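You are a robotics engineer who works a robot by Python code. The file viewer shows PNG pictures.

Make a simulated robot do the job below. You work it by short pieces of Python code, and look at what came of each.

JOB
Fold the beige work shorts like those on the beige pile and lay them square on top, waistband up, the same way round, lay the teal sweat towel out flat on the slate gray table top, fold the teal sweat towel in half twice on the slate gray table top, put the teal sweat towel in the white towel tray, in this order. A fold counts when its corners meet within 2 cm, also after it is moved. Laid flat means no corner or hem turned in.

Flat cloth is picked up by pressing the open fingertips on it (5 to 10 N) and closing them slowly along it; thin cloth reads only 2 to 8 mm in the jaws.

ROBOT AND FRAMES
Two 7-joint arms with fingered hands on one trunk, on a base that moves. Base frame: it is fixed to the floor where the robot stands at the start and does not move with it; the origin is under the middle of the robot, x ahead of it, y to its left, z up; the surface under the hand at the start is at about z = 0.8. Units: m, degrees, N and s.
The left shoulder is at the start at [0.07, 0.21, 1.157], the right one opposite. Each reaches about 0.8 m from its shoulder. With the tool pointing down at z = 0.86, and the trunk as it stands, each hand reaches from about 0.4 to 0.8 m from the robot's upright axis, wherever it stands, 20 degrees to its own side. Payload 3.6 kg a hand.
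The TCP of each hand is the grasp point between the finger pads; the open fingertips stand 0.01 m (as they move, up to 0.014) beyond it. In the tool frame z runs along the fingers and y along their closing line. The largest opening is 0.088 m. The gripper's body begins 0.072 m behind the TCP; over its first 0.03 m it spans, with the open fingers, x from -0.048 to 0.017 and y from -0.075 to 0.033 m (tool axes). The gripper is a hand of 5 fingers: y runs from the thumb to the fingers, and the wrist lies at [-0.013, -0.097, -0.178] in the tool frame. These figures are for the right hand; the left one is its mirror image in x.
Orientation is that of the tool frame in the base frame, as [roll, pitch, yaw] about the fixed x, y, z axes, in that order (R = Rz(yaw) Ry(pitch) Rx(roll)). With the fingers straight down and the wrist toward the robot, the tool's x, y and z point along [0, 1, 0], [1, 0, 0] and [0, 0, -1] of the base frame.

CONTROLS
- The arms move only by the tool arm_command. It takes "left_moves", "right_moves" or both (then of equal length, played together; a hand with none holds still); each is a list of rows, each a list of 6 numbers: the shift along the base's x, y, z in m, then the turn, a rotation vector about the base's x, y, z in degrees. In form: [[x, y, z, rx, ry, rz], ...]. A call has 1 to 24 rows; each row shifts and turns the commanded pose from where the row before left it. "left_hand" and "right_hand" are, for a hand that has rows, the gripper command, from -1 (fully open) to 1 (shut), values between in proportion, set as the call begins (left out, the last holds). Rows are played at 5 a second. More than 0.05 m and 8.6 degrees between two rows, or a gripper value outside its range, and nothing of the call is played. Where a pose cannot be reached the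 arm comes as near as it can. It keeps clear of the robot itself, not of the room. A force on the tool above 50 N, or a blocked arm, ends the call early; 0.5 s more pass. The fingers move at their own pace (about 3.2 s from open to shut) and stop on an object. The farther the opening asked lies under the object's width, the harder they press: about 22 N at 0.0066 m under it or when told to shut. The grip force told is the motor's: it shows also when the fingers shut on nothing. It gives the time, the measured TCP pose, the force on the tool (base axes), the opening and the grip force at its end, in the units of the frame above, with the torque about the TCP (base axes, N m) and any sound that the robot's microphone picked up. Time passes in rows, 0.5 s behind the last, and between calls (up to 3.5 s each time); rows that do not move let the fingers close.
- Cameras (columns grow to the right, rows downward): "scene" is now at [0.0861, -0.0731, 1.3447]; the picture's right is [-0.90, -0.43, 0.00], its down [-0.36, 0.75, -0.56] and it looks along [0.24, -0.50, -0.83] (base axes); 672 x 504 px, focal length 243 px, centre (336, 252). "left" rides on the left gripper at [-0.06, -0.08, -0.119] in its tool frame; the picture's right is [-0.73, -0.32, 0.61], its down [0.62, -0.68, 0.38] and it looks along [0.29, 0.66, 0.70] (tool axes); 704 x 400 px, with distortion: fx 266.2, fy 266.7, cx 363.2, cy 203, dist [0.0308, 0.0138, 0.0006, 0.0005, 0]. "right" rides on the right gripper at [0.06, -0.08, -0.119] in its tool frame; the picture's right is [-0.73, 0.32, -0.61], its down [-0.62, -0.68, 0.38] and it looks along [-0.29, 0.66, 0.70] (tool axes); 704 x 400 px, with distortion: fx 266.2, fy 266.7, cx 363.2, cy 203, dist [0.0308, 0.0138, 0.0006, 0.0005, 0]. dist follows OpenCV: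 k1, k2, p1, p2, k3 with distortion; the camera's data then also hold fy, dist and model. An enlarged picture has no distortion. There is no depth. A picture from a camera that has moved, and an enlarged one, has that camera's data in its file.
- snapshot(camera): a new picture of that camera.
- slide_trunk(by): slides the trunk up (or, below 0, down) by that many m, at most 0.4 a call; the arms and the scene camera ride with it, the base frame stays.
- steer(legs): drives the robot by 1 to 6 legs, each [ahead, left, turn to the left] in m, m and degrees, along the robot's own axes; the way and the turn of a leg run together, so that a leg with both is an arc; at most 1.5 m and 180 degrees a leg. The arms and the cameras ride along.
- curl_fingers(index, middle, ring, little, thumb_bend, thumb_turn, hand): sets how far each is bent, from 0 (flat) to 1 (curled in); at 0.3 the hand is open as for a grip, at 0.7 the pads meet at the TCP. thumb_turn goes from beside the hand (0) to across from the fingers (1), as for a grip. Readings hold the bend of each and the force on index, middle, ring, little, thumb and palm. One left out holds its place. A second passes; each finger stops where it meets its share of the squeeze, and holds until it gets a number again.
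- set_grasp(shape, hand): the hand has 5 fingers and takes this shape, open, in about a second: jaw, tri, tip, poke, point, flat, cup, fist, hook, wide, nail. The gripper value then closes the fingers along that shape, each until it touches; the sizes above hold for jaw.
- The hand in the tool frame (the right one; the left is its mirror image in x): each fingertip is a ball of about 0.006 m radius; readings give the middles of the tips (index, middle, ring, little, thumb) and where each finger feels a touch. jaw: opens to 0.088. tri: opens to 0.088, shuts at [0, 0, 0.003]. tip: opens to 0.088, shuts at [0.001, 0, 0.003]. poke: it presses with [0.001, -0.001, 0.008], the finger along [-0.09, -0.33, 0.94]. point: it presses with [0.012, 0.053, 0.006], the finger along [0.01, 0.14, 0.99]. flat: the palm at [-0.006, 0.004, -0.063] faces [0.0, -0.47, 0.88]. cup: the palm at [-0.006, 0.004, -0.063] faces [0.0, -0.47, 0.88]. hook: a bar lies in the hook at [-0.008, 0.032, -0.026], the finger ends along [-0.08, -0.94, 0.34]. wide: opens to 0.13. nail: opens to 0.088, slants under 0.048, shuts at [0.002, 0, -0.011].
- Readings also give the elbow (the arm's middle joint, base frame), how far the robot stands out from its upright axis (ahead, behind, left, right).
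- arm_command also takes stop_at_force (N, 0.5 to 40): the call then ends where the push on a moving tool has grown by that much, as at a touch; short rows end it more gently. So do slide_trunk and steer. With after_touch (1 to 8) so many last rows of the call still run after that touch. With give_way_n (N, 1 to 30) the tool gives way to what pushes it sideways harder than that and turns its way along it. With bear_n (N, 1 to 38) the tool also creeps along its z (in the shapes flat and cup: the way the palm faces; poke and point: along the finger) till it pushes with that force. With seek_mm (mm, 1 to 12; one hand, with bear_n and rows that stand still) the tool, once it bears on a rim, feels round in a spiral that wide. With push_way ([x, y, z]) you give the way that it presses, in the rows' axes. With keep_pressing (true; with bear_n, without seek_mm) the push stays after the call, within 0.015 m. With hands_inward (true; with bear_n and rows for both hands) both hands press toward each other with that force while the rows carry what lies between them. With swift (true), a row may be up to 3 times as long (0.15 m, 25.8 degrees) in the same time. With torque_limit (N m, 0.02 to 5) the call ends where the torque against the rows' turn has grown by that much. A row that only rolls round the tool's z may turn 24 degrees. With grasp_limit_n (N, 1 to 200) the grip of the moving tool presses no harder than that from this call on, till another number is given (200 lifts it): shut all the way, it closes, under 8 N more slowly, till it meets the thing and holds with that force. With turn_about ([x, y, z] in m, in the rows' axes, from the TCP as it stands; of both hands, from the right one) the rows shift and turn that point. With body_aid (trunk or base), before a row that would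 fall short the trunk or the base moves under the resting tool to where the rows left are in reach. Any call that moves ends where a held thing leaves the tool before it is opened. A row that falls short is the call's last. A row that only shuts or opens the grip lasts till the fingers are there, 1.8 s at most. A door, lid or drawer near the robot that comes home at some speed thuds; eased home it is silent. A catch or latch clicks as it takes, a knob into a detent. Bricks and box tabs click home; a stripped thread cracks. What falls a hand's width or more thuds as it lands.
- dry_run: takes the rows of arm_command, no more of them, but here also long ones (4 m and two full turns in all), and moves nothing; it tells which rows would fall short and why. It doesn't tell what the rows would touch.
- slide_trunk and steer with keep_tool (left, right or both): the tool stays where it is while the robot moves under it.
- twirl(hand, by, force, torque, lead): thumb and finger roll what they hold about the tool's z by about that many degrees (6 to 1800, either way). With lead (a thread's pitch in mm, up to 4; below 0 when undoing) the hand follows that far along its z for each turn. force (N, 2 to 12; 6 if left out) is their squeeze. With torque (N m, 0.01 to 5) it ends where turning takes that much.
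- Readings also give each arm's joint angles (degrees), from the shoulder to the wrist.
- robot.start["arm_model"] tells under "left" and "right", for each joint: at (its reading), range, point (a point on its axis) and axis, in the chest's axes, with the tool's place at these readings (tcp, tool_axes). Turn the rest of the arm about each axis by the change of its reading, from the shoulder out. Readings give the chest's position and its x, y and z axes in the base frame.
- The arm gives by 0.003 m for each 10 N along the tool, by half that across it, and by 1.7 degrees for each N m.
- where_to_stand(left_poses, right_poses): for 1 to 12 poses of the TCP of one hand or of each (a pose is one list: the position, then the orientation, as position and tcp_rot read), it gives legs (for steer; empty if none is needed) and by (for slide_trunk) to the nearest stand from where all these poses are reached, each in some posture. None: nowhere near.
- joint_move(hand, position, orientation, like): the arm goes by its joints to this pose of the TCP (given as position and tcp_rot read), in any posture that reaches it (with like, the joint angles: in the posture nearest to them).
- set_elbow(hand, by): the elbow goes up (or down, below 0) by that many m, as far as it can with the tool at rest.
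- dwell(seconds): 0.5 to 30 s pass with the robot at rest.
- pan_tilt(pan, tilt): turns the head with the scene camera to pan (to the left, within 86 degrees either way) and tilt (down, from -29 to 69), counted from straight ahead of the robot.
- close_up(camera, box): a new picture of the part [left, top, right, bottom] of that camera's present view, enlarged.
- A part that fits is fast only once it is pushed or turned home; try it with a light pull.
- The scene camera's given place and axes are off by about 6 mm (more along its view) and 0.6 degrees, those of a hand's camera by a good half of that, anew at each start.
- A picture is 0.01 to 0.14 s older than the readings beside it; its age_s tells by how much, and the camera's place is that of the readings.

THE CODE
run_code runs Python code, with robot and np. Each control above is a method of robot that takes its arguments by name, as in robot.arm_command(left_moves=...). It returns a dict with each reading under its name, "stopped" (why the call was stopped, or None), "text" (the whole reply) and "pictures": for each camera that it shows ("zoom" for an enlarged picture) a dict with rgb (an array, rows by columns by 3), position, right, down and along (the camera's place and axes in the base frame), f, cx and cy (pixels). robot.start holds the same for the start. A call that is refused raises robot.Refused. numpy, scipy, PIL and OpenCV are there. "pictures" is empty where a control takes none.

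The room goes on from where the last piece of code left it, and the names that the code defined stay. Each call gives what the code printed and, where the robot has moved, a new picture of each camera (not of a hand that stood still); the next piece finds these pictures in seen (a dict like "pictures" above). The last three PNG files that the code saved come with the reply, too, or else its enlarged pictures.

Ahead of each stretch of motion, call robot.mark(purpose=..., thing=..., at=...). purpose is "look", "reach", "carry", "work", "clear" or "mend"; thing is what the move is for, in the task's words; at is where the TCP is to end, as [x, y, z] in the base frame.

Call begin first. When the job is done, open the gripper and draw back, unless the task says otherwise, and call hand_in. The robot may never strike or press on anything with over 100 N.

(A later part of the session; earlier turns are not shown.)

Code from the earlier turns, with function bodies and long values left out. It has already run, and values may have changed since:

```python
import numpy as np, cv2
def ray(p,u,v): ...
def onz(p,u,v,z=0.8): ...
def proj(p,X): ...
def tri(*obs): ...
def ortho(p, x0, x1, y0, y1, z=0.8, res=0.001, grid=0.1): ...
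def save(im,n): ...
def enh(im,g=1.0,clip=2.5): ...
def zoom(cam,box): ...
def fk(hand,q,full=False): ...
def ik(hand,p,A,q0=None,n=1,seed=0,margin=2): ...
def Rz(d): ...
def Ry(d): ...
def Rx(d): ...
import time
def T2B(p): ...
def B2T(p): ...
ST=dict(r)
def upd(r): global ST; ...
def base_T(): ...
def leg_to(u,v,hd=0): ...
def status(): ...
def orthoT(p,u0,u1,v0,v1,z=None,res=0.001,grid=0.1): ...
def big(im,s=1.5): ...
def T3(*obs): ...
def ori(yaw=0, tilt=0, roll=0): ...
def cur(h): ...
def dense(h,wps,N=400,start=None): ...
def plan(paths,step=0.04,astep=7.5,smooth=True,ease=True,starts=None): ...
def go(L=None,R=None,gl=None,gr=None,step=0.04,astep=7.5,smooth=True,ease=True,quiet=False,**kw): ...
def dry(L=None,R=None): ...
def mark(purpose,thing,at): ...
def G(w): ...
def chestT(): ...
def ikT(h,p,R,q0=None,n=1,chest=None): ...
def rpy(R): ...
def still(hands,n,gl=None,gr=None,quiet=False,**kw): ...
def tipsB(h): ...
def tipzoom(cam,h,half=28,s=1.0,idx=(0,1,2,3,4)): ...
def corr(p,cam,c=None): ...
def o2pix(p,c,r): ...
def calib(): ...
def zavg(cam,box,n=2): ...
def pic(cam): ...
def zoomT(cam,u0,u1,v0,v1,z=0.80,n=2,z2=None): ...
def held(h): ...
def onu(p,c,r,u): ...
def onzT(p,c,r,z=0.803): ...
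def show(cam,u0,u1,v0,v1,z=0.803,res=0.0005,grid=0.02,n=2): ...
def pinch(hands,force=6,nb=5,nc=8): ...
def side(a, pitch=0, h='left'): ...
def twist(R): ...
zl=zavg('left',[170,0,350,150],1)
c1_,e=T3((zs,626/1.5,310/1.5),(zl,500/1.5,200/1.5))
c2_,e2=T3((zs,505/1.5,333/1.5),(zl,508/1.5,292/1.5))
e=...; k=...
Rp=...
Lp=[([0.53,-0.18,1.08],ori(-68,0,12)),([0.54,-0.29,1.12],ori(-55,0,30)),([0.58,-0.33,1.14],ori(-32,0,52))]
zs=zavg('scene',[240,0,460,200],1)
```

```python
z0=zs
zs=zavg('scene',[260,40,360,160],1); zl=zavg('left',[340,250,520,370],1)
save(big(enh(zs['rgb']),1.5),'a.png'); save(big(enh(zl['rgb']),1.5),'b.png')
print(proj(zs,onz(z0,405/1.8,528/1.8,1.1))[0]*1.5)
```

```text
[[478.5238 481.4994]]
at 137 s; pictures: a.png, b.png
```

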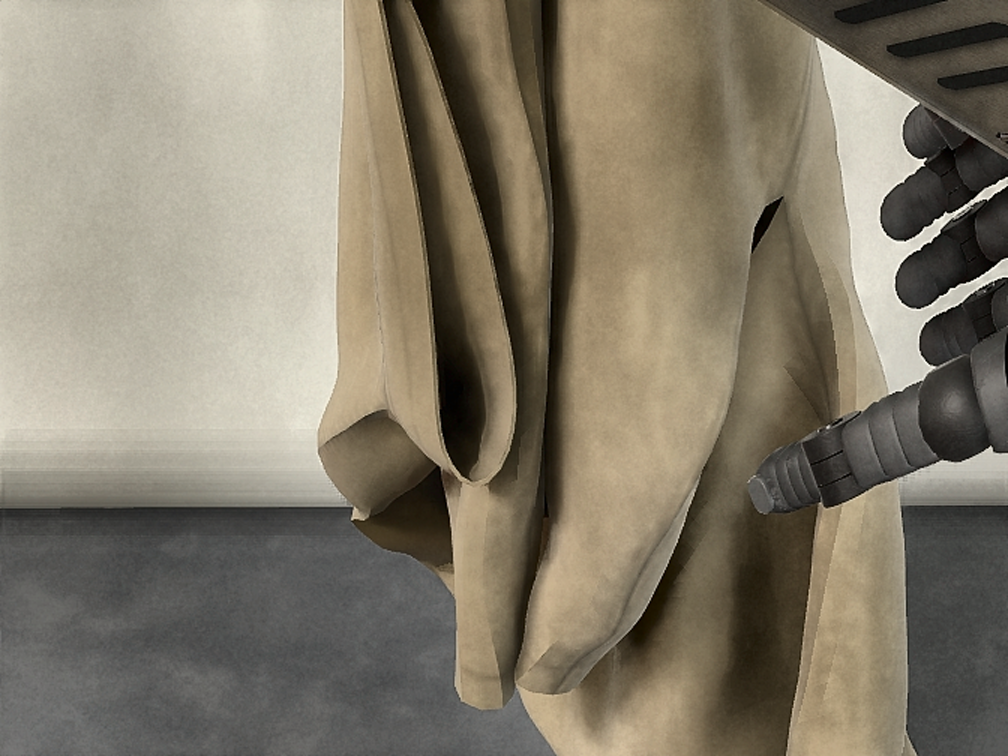

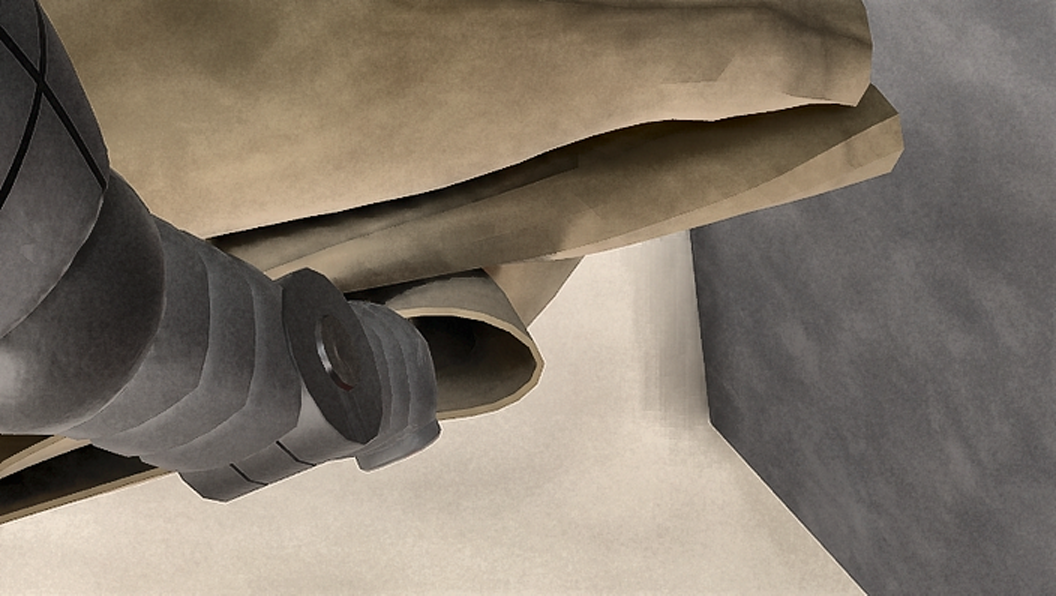

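```python
C,e=T3((zs,474/1.5,485/1.5),(zl,543/1.5,365/1.5)); print(C,e)
print('flap',T3((zs,482/1.5,708/1.5),(zl,900/1.5,150/1.5)), T3((zs,548/1.5,693/1.5),(zl,865/1.5,70/1.5)))
def match(pa,uv,pb,curve,s=1.5):
    # point of a polyline in pb on the epipolar line of uv in pa
    c=np.array(curve,float); t=np.linspace(0,len(c)-1,400); pts=np.stack([np.interp(t,range(len(c)),c[:,i]) for i in(0,1)],1)
    best=min((T3((pa,uv[0]/s,uv[1]/s),(pb,p[0]/s,p[1]/s))[1][0],i) for i,p in enumerate(pts)); p=pts[best[1]]
    return T3((pa,uv[0]/s,uv[1]/s),(pb,p[0]/s,p[1]/s))
print('loop right',match(zs,(515,400),zl,[(400,310),(460,312),(510,325),(543,365)]))
print('loop left',match(zs,(437,420),zl,[(0,523),(170,470),(440,420),(510,403),(543,365)]))
for uv in [(545,300),(530,450),(505,520)]:
    print('next fold',uv,match(zs,uv,zl,[(200,320),(345,293),(480,268),(690,228),(893,172)]))
```

```text
[ 0.625  -0.2275  1.088 ] [0.0002 0.0002]
flap (array([ 0.6536, -0.218 ,  0.9891]), array([0.0005, 0.0005])) (array([ 0.6506, -0.2415,  0.998 ]), array([0.0008, 0.0008]))
loop right (array([ 0.6336, -0.2404,  1.1064]), array([0., 0.]))
loop left (array([ 0.6306, -0.2188,  1.1029]), array([0., 0.]))
next fold (545, 300) (array([ 0.635 , -0.2502,  1.1312]), array([0., 0.]))
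next fold (530, 450) (array([ 0.634 , -0.2433,  1.0921]), array([0., 0.]))
next fold (505, 520) (array([ 0.6404, -0.2337,  1.0669]), array([0., 0.]))
at 137 s; pictures: none, as the robot has not moved
```

```python
print(onzT(zs,385/1.5,410/1.5,1.085))
RG=ori(-66,0,70)
Lp=[([0.578,-0.28,1.12],ori(-52,0,62)),([0.597,-0.234,1.108],RG)]
mark('reach','beige work shorts',[0.642,-0.213,1.105])
r=go(Lp,step=0.025,astep=6,gl=G(0.045))
zs=zavg('scene',[260,40,360,160],1); zl=zavg('left',[270,160,510,330],1)
save(big(enh(zs['rgb']),1.5),'a.png'); save(big(enh(zl['rgb']),1.5),'b.png'); print([B2T(t) for t in tipsB('left')])
```

```text
[ 0.6651 -0.1991  1.085 ]
["left joints allow a turn about the tool's z of: [50.0, -20.0]"]
t 138.8 base T [ 0.097 -0.27   0.344] chest z 1.158 stopped None
  left T [ 0.5966 -0.2332  1.1082] rot [179.1, -69.6, 7.9] F [-2.8, -1.5, 0.1] w 0.0451 g 0.0 ff [0.1, 0.0, 0.0, 0.1, 0.0, 0.1] q [140.7, 16.5, -131.5, 135.1, 28.6, -66.9, 55.3]
  right T [ 0.7096 -0.2494  1.4456] rot [135.1, -0.2, 55.3] F [1.8, -0.4, -0.8] w 0.0 g 22.1 ff [0.1, 0.0, 0.1, 0.1, 0.0, 0.0] q [142.5, -6.3, -106.6, 50.2, 66.4, -78.7, 70.1]
[array([ 0.6086, -0.2581,  1.1026]), array([ 0.6142, -0.257 ,  1.1159]), array([ 0.6162, -0.2564,  1.1298]), array([ 0.6114, -0.2601,  1.1445]), array([ 0.5878, -0.2058,  1.1073])]
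at 140 s; pictures: scene, left, a.png, b.png
```

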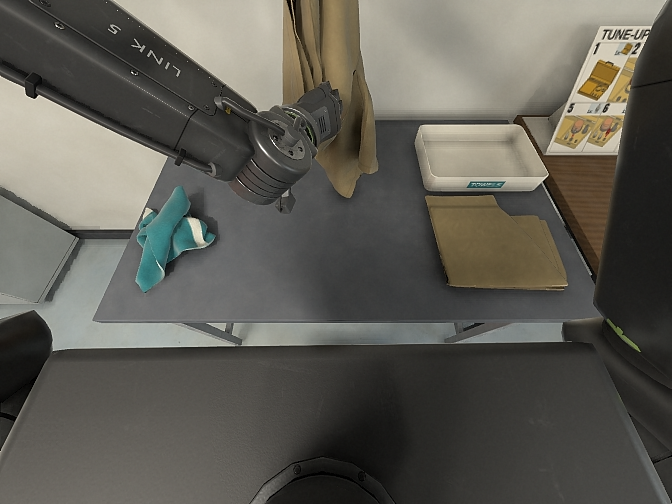

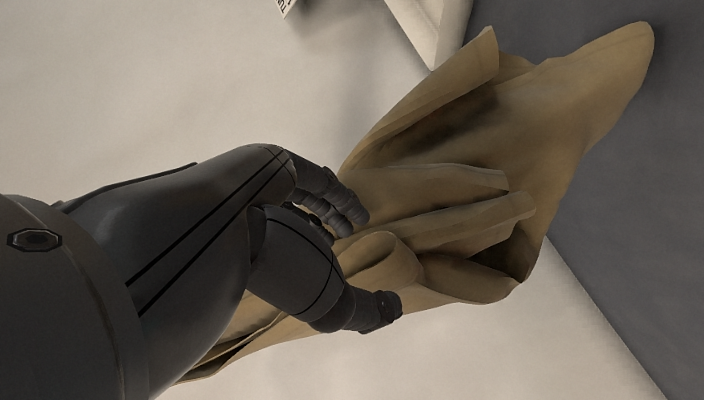

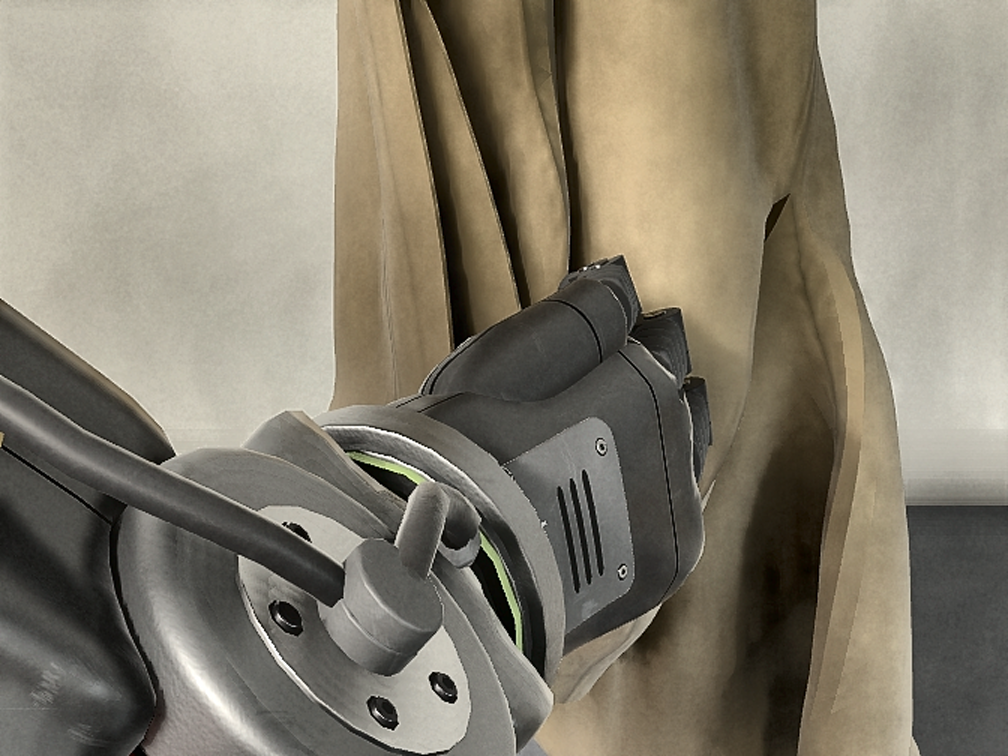

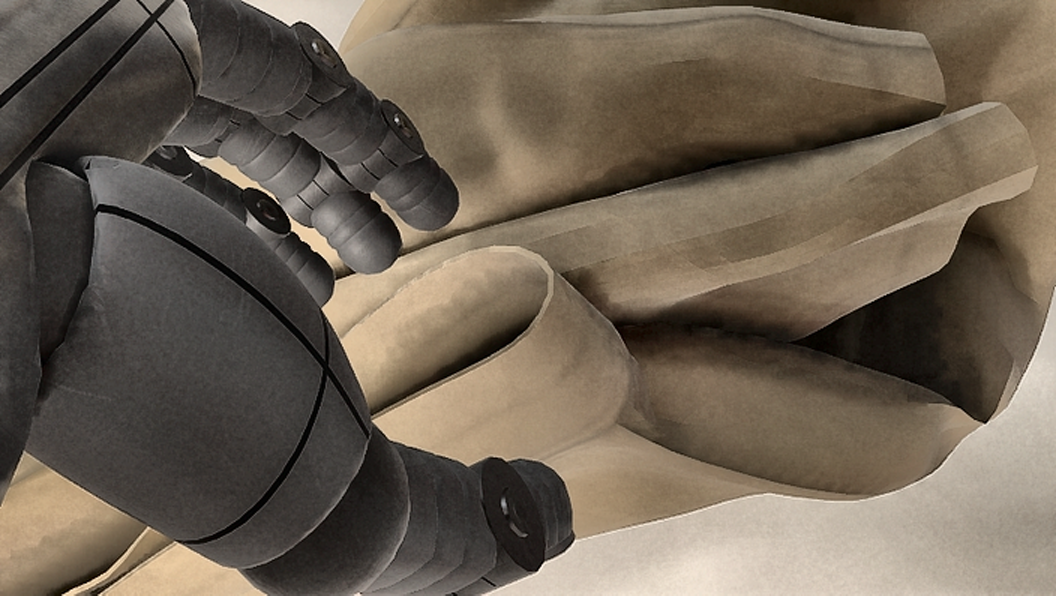

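```python
cr=[(550,270),(520,250),(470,250),(410,283),(335,337),(100,520)]
print('right panel',match(zs,(519,300),zl,cr),match(zs,(505,220),zl,cr))
cl=[(550,290),(520,335),(372,418),(100,590)]
print('left panel',match(zs,(452,335),zl,cl))
for u in (0.62,0.625,0.63): print(onu(zl,550/1.5,272/1.5,u), onu(zl,470/1.5,250/1.5,u+0.006))
Tp,Rr=cur('left')
for X in (onu(zl,550/1.5,272/1.5,0.625),onu(zl,470/1.5,250/1.5,0.631)): print(Rr.T@(X-Tp))
```

```text
right panel (array([ 0.623 , -0.2437,  1.1375]), array([0., 0.])) (array([ 0.6273, -0.2414,  1.1536]), array([0., 0.]))
left panel (array([ 0.6134, -0.2269,  1.1345]), array([0., 0.]))
[ 0.62   -0.2376  1.0882] [ 0.626  -0.2492  1.1001]
[ 0.625  -0.2383  1.0881] [ 0.631  -0.2501  1.1003]
[ 0.63   -0.2389  1.088 ] [ 0.636  -0.2511  1.1005]
[-0.0105  0.016   0.0295]
[0.0011 0.0293 0.0259]
at 140 s; pictures: none, as the robot has not moved
```

```python
robot.dwell(seconds=0.7)
zl2=zavg('left',[270,160,510,330],1); save(big(enh(zl2['rgb']),1.5),'b.png')
```

```text
at 142 s; pictures: scene, b.png
```

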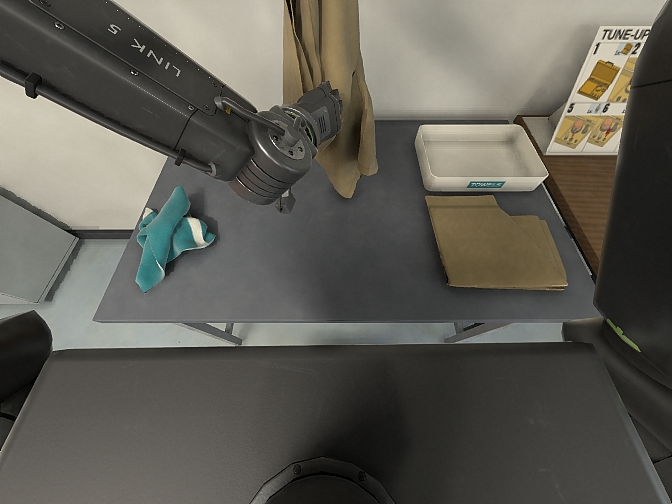

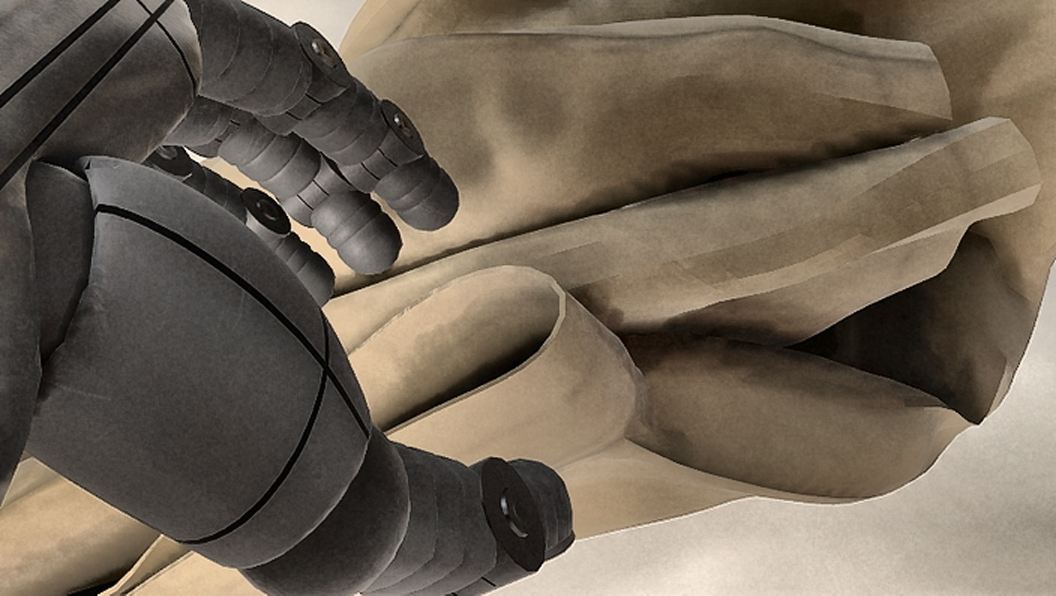

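```python
Tp,Rr=cur('left'); a=np.array([0.914,0.407,0]); n=np.array([0.407,-0.914,0])
p1=Tp+n*0.005+a*0.008; p2=Tp+n*0.005+a*0.042; p2[2]=1.104
mark('reach','beige work shorts',p2)
r=go([p1,p2],step=0.012,quiet=True)
zl2=zavg('left',[270,160,510,330],1); save(big(enh(zl2['rgb']),1.5),'a.png')
```

```text
["left joints allow a turn about the tool's z of: [40.0, -20.0]"]
at 144 s; pictures: scene, left, a.png
```

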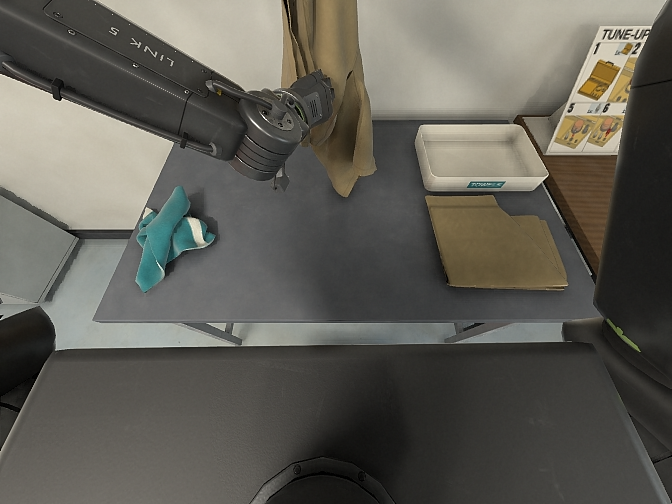

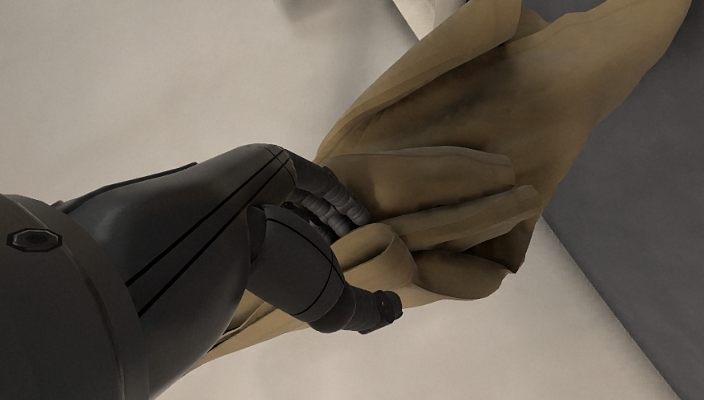

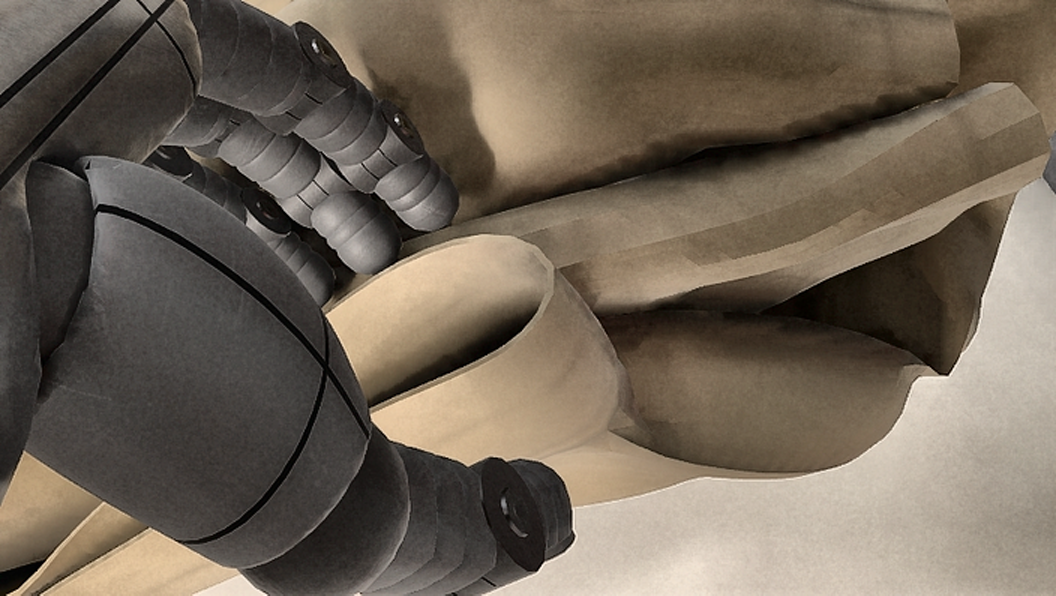

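```python
Tp,Rr=cur('left'); p2=Tp+a*0.022-n*0.001
mark('reach','beige work shorts',p2)
r=go([p2],step=0.008,quiet=True)
zl2=zavg('left',[270,160,510,330],1); save(big(enh(zl2['rgb']),1.5),'a.png')
```

```text
["left joints allow a turn about the tool's z of: [140.0, -20.0]"]
at 147 s; pictures: scene, left, a.png
```

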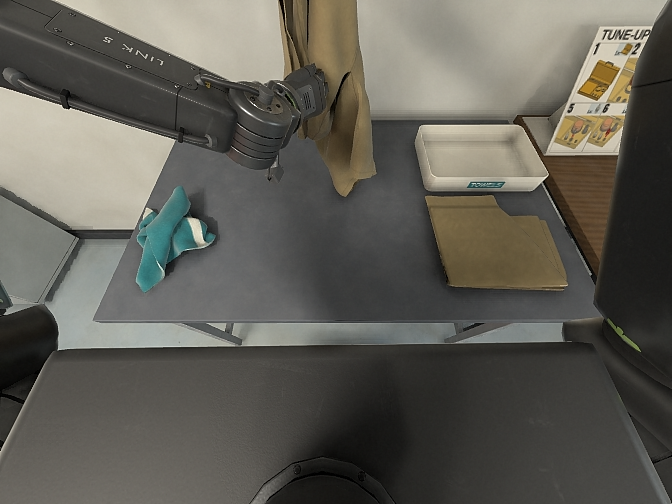

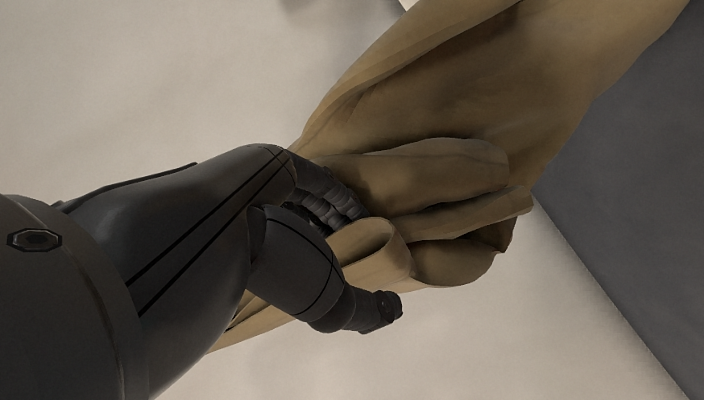

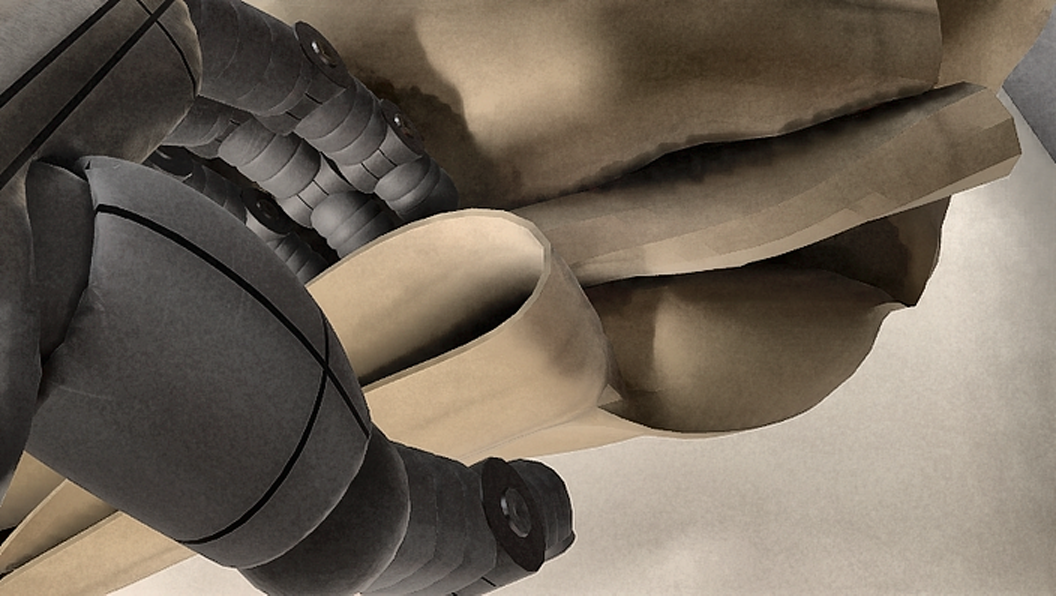

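```python
mark('work','beige work shorts',cur('left')[0])
r=still('l',8,gl=1,quiet=True); print(held('left'))
zl2=zavg('left',[270,160,510,330],1); save(big(enh(zl2['rgb']),1.5),'a.png')
```

```text
["left joints allow a turn about the tool's z of: [140.0, -20.0]"]
gap 0.0096/0.0070 grip 21.9
at 152 s; pictures: scene, left, a.png
```

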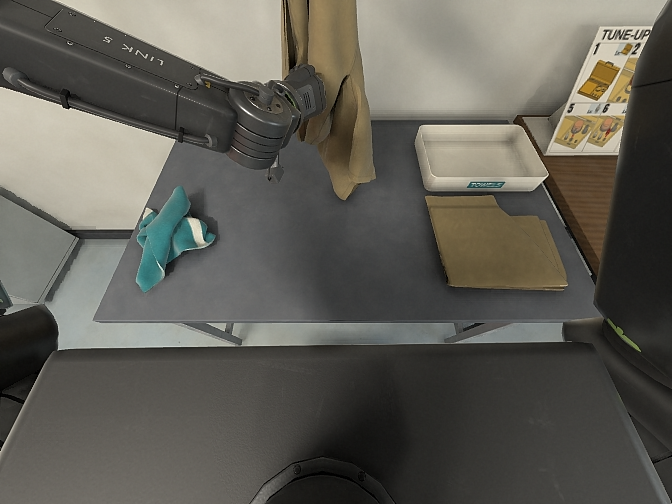

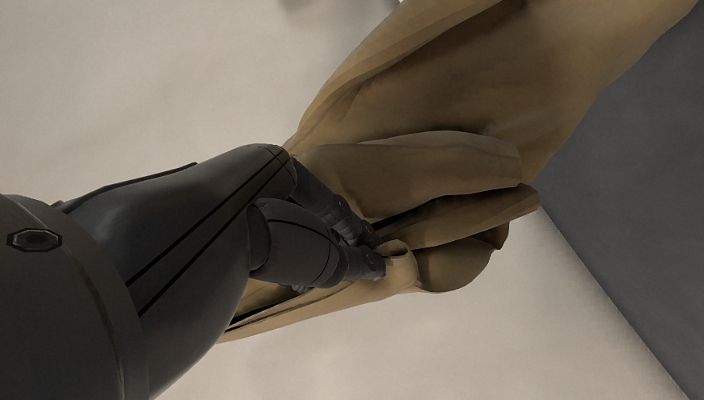

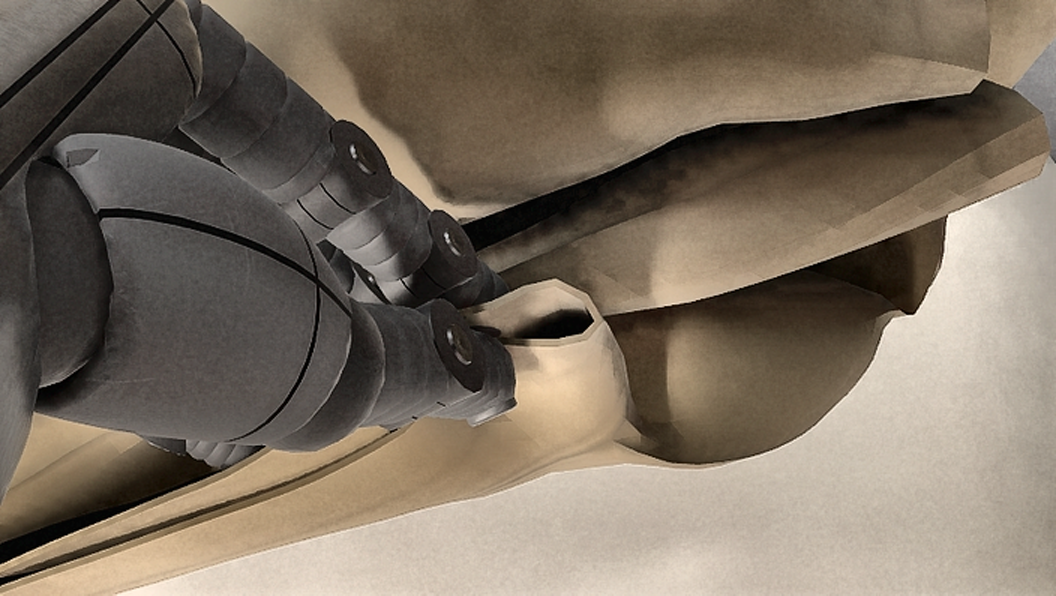

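```python
def ikS(h,p,R,stand,q0,cz=1.157):
    u,v,hd=stand; C=Rz(hd); c=np.array([u,v,cz])
    e,q=ik(h,C.T@(np.array(p)-c),C.T@R,q0=q0); return e,q,c+C@fk(h,q,True)[2][3]
path=[(0.05,1.37),(-0.12,1.19),(-0.30,1.01),(-0.48,0.83)]
t0=time.time()
for hd in (20,30,40):
  for vb in (-0.15,-0.25,-0.35):
    s=''
    qR=np.array([125,30,-95,80,70,-40,30.]); qL=np.array([125,60,-100,110,90,-50,-10.])
    for (v,z),(yr,tr),(yl,tl) in zip(path,[(40,45),(45,35),(55,20),(60,10)],[(-50,40),(-60,25),(-70,10),(-80,0)]):
        e,qR,el=ikS('right',[0.79,v,z],ori(yr,tr),(0.10,vb,hd),qR); e2,qL,el2=ikS('left',[0.447,v,z],ori(yl,tl),(0.10,vb,hd),qL)
        s+='  R%.1f L%.1f'%(e,e2)
    print(hd,vb,s,np.round(qR),np.round(qL))
```

```text
20 -0.15   R0.0 L0.0  R0.0 L0.0  R0.0 L0.0  R0.0 L9.2 [ 65.  58. -87.  25. 152. -66. -95.] [ 43. -21. -90.  79.  44. -44.  -2.]
20 -0.25   R0.0 L0.0  R0.0 L0.0  R0.0 L0.0  R0.0 L1.8 [ 60.  63. -76.  55. 135. -48. -75.] [ 53. -21. -90.  78.  55. -55.  -3.]
20 -0.35   R5.1 L0.0  R5.9 L0.0  R0.0 L0.0  R0.0 L0.0 [  78.   58. -106.   65.  145.  -32.  -68.] [  80.  -11. -109.   92.   74.  -37.    9.]
30 -0.15   R0.0 L0.0  R0.0 L0.0  R0.0 L0.0  R0.0 L12.3 [ 53.  76. -84.  37. 162. -62. -98.] [ 29. -21. -90.  83.  36. -45. -13.]
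30 -0.25   R0.0 L0.0  R0.0 L0.0  R0.0 L0.0  R0.0 L5.3 [ 64.  79. -94.  62. 156. -42. -86.] [ 44. -21. -90.  82.  51. -53. -11.]
30 -0.35   R2.1 L0.0  R8.6 L0.0  R0.0 L0.0  R0.0 L0.0 [  85.   73. -117.   74.  154.  -28.  -75.] [  77.  -21. -109.   83.   83.  -38.   -4.]
40 -0.15   R0.0 L0.0  R0.0 L0.0  R0.0 L2.3  R1.6 L14.5 [ 112.   99. -145.   52.  162.  -55.  -98.] [ 10. -21. -90.  85.  26. -47. -27.]
40 -0.25   R0.0 L0.0  R0.0 L0.0  R0.0 L0.0  R0.0 L8.3 [ 111.   95. -145.   66.  162.  -43.  -92.] [ 31. -21. -90.  86.  44. -54. -21.]
40 -0.35   R0.0 L0.0  R0.0 L0.0  R0.0 L0.0  R0.0 L2.2 [  82.   89. -116.   79.  156.  -28.  -79.] [ 48. -21. -90.  83.  61. -60. -22.]
at 152 s; pictures: none, as the robot has not moved
```

```python
Lp=[([0.56,-0.18,1.16],ori(-68,0,48)),([0.48,-0.13,1.27],ori(-68,15,20)),([0.455,-0.10,1.37],ori(-65,35,0))]
Rp=[([0.745,-0.22,1.42],ori(-2,45)),([0.78,-0.18,1.39],ori(15,45)),([0.785,-0.15,1.37],ori(30,45))]
for a_,b_ in zip(Lp,Rp): print(np.linalg.norm(np.array(a_[0])-b_[0]))
r=dry(Lp,Rp)
```

```text
0.32159757461772
0.3269556544854363
0.33376638536557274
every row is in reach
left fingertips at the last pose, as now bent (base frame): [[0.402, -0.233, 1.369], [0.418, -0.228, 1.368], [0.431, -0.222, 1.368], [0.442, -0.217, 1.379], [0.407, -0.224, 1.363]]
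right fingertips at the last pose, as now bent (base frame): [[0.71, -0.365, 1.37], [0.715, -0.381, 1.368], [0.712, -0.394, 1.369], [0.709, -0.407, 1.377], [0.706, -0.374, 1.365]]
at 152 s; pictures: scene
```

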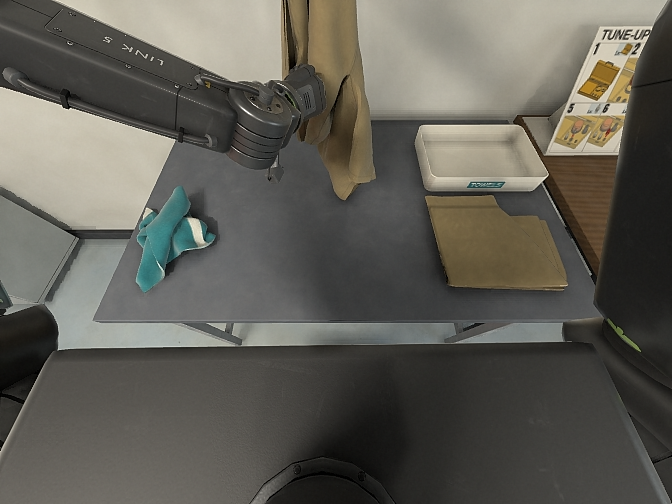

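```python
mark('work','beige work shorts',Lp[-1][0])
r=go(Lp,Rp,step=0.025,astep=5); print(held('left'),held('right'))
```

```text
["left joints allow a turn about the tool's z of: [40.0, -80.0]", "right joints allow a turn about the tool's z of: [40.0, -10.0]"]
t 155.6 base T [ 0.097 -0.27   0.344] chest z 1.1579 stopped None
  left T [ 0.456  -0.0994  1.3705] rot [145.2, -0.1, 8.2] F [3.1, -3.7, -1.3] w 0.0 g 21.5 ff [0.0, 0.1, 0.1, 0.0, 0.0, 0.1] q [147.5, 71.3, -93.8, 108.4, 145.1, -59.2, -12.5]
  right T [ 0.7846 -0.1495  1.3703] rot [135.4, -0.1, 103.3] F [-0.8, 1.7, 0.2] w 0.0 g 22.4 ff [0.0, 0.0, 0.0, 0.0, 0.0, 0.0] q [120.1, -0.5, -87.6, 46.0, 74.4, -36.5, 34.5]
gap 0.0096/0.0070 grip 21.5 gap 0.0080/0.0083 grip 22.4
at 156 s; pictures: scene, right, left
```

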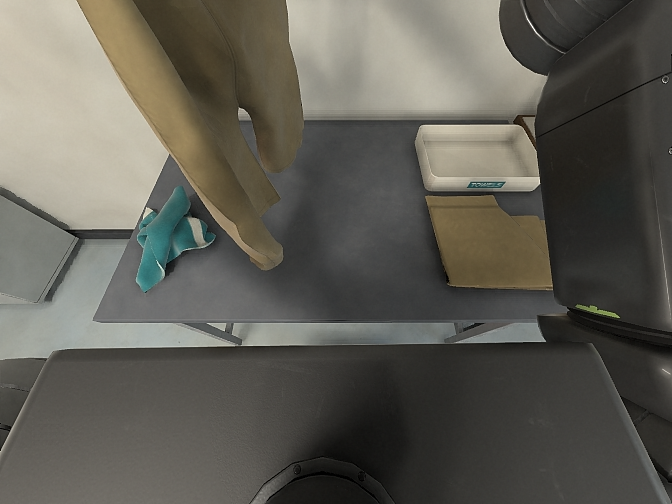

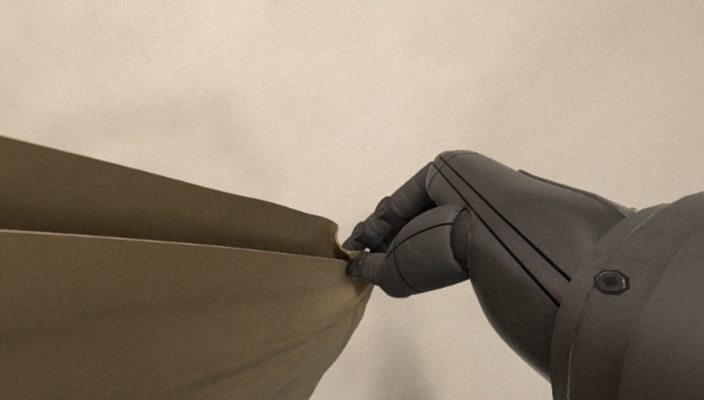

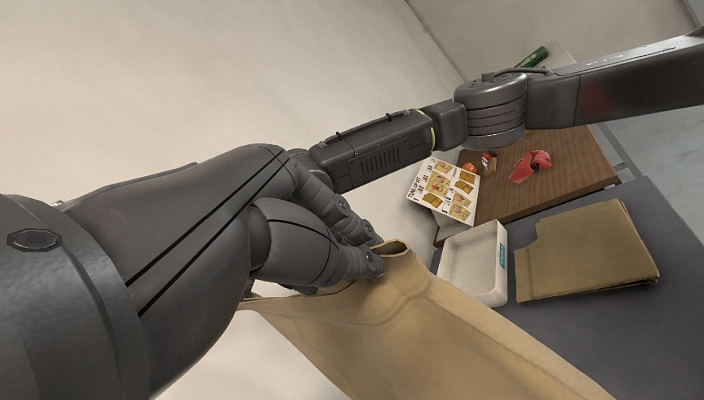

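```python
zs=zavg('scene',[70,0,330,280],1); save(big(enh(zs['rgb']),1.8),'a.png')
```

```text
at 160 s; pictures: a.png
```

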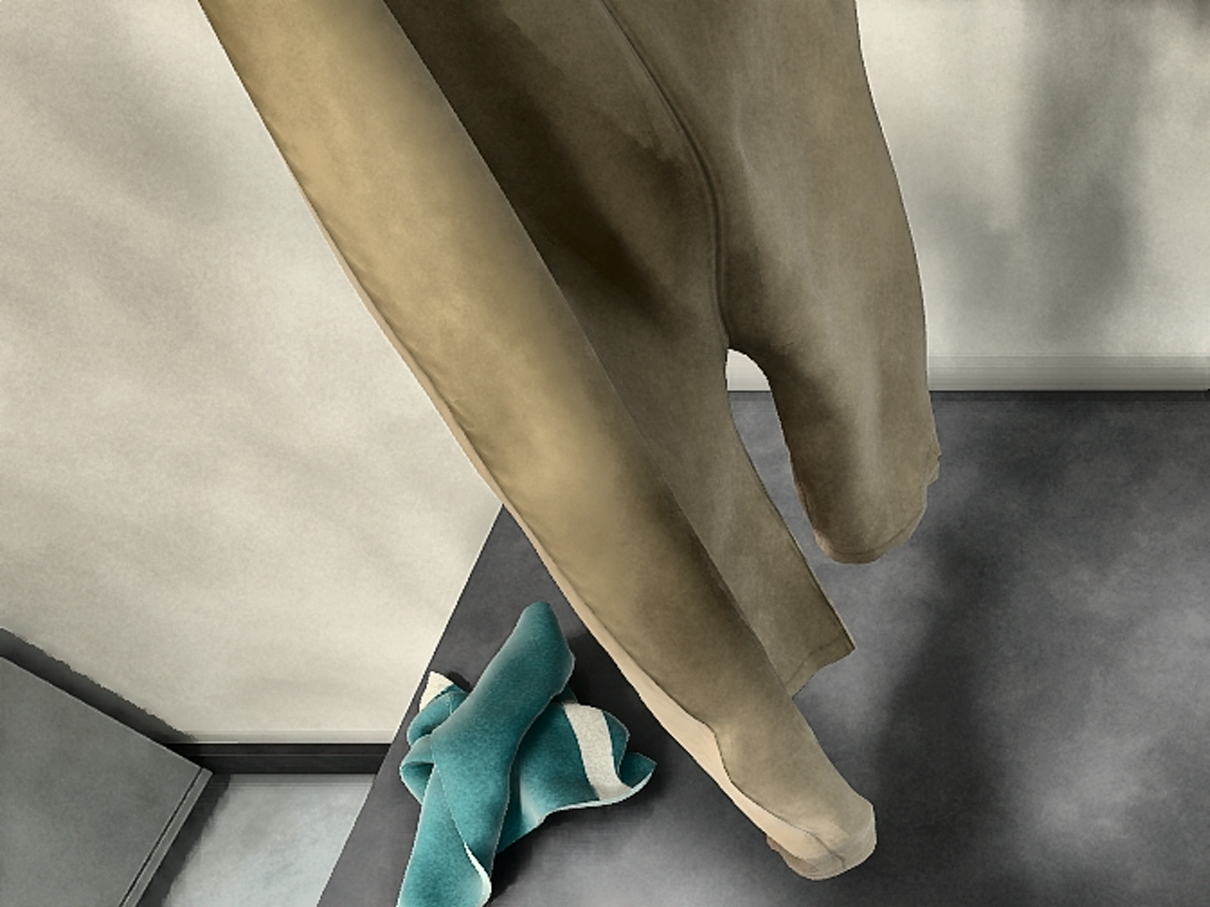

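```python
def onv(p,c,r,v):
    o,d=ray(p,c,r); o=B2T(o); d=B2T(d); return o+d*(v-o[1])/d[1]
for uv in [(825,878),(875,830),(853,650),(855,562),(935,470)]:
    print(uv,[np.round(onzT(zs,uv[0]/1.8,uv[1]/1.8,z),3).tolist() for z in (0.90,0.86,0.83)])
print('crotch',onu(zs,730/1.8,348/1.8,0.62))
path=[(0.03,1.37),(-0.12,1.19),(-0.30,1.01),(-0.48,0.835)]
for hd,vb in ((0,-0.25),(10,-0.25),(10,-0.3),(15,-0.28),(20,-0.3)):
    s=''
    qR=np.array(ST['right_joint angles']); qL=np.array(ST['left_joint angles'])
    for (v,z),(yr,tr),(yl,tl) in zip(path,[(35,50),(40,40),(50,25),(55,10)],[(-55,35),(-60,25),(-70,10),(-80,5)]):
        e,qR,el=ikS('right',[0.78,v,z],ori(yr,tr),(0.11,vb,hd),qR); e2,qL,el2=ikS('left',[0.452,v,z],ori(yl,tl),(0.11,vb,hd),qL)
        s+='  R%.1f L%.1f'%(e,e2)
    print(hd,vb,s,np.round(qR),np.round(qL))
```

```text
(825, 878) [[0.411, -0.139, 0.9], [0.428, -0.127, 0.86], [0.442, -0.118, 0.83]]
(875, 830) [[0.445, -0.167, 0.9], [0.465, -0.158, 0.86], [0.48, -0.151, 0.83]]
(853, 650) [[0.594, -0.138, 0.9], [0.627, -0.126, 0.86], [0.652, -0.117, 0.83]]
(855, 562) [[0.682, -0.131, 0.9], [0.723, -0.118, 0.86], [0.754, -0.109, 0.83]]
(935, 470) [[0.789, -0.188, 0.9], [0.839, -0.181, 0.86], [0.877, -0.175, 0.83]]
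crotch [ 0.62   -0.1163  1.1084]
0 -0.25   R3.2 L0.0  R0.0 L0.0  R0.0 L0.0  R0.0 L0.0 [ 68.  33. -75.  42. 119. -51. -67.] [  84.   -7. -113.   94.   53.  -32.   43.]
10 -0.25   R0.0 L0.0  R0.0 L0.0  R0.0 L0.0  R0.0 L0.0 [ 69.  53. -87.  58. 132. -42. -66.] [  85.  -18. -115.   85.   65.  -27.   30.]
10 -0.3   R2.4 L0.0  R0.0 L0.0  R0.0 L0.0  R0.0 L0.0 [ 69.  51. -87.  63. 123. -37. -56.] [  81.   -7. -111.   95.   59.  -32.   29.]
15 -0.28   R0.0 L0.0  R0.0 L0.0  R0.0 L0.0  R0.0 L0.0 [ 68.  61. -88.  67. 129. -36. -61.] [  83.  -17. -113.   87.   68.  -28.   23.]
20 -0.3   R0.0 L0.0  R0.0 L0.0  R0.0 L0.0  R0.0 L0.0 [  75.   67. -100.   73.  137.  -30.  -62.] [  84.  -19. -114.   87.   73.  -27.   16.]
at 160 s; pictures: none, as the robot has not moved
```

```python
mark('carry','beige work shorts',[0.434,-0.02,1.37])
r=upd(robot.steer(legs=[leg_to(0.11,-0.245,11)])); status()
uR,uL=0.782,0.455
path=[(0.02,1.33),(-0.03,1.27),(-0.14,1.175),(-0.31,1.01),(-0.485,0.84)]
Rp=[([uR,v,z],ori(y,t)) for (v,z),(y,t) in zip(path,[(38,48),(40,45),(42,38),(50,25),(58,10)])]
Lp=[([uL,v,z],ori(y,t)) for (v,z),(y,t) in zip(path,[(-56,33),(-58,30),(-62,22),(-70,10),(-80,3)])]
r=dry(Lp,Rp)
```

```text
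t 162.5 base T [ 0.111 -0.245 10.444] chest z 1.1579 stopped None
  left T [ 0.4312 -0.013   1.3709] rot [145.2, -0.2, 18.8] F [3.4, -2.6, -1.2] w 0.0 g 21.5 ff [0.0, 0.0, 0.0, 0.0, 0.1, 0.0] q [147.4, 71.3, -93.8, 108.4, 145.2, -59.1, -12.6]
  right T [ 0.7637 -0.0015  1.3706] rot [135.4, -0.1, 113.9] F [-0.8, 1.8, 0.4] w 0.0 g 22.3 ff [0.1, 0.0, 0.0, 0.0, 0.1, 0.1] q [120.1, -0.5, -87.5, 46.0, 74.4, -36.5, 34.4]
every row is in reach
left fingertips at the last pose, as now bent (base frame): [[0.289, -0.599, 0.836], [0.306, -0.598, 0.836], [0.319, -0.6, 0.837], [0.331, -0.6, 0.849], [0.296, -0.59, 0.835]]
right fingertips at the last pose, as now bent (base frame): [[0.607, -0.685, 0.837], [0.618, -0.697, 0.836], [0.622, -0.709, 0.84], [0.63, -0.718, 0.85], [0.606, -0.696, 0.837]]
at 163 s; pictures: scene, right, left
```

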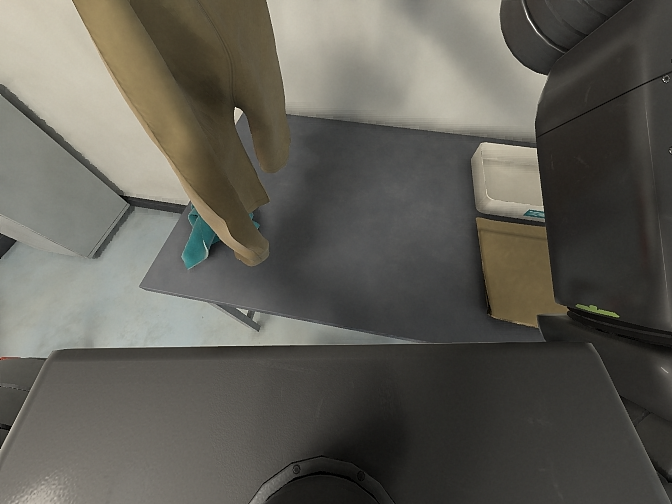

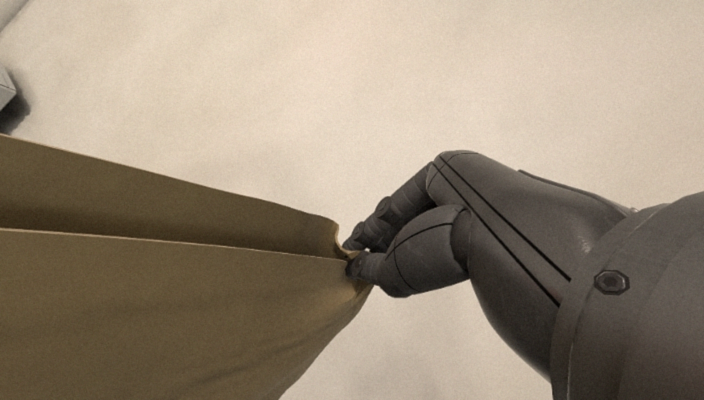

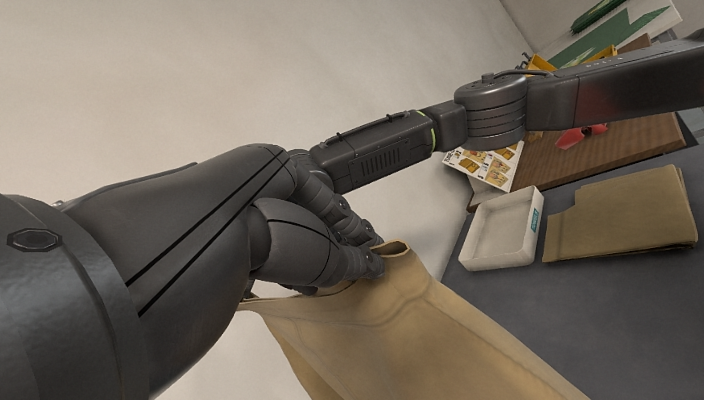

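```python
mark('work','beige work shorts',Lp[-1][0])
r=go(Lp,Rp,step=0.04); print(held('left'),held('right'))
zs=zoomT('scene',0.33,0.98,-0.55,0.1); save(big(enh(zs['rgb']),1.8),'a.png')
```

```text
["left joints allow a turn about the tool's z of: [30.0, -30.0]", "right joints allow a turn about the tool's z of: [20.0, -20.0]"]
t 170.2 base T [ 0.111 -0.245 10.444] chest z 1.1581 stopped None
  left T [ 0.4552 -0.4856  0.8388] rot [177.1, 0.0, -6.9] F [0.0, -0.5, 0.2] w 0.0 g 21.9 ff [0.0, 0.0, 0.0, 0.1, 0.0, 0.0] q [61.4, -15.1, -92.6, 82.9, 55.7, -51.9, 9.5]
  right T [ 0.7817 -0.4866  0.8399] rot [169.8, 0.1, 131.0] F [1.1, 0.8, 0.3] w 0.0 g 21.9 ff [0.0, 0.1, 0.0, 0.1, 0.0, 0.0] q [70.6, 55.0, -88.7, 58.2, 134.8, -44.1, -70.4]
gap 0.0096/0.0064 grip 21.9 gap 0.0071/0.0074 grip 21.9
at 170 s; pictures: scene, right, left, a.png
```

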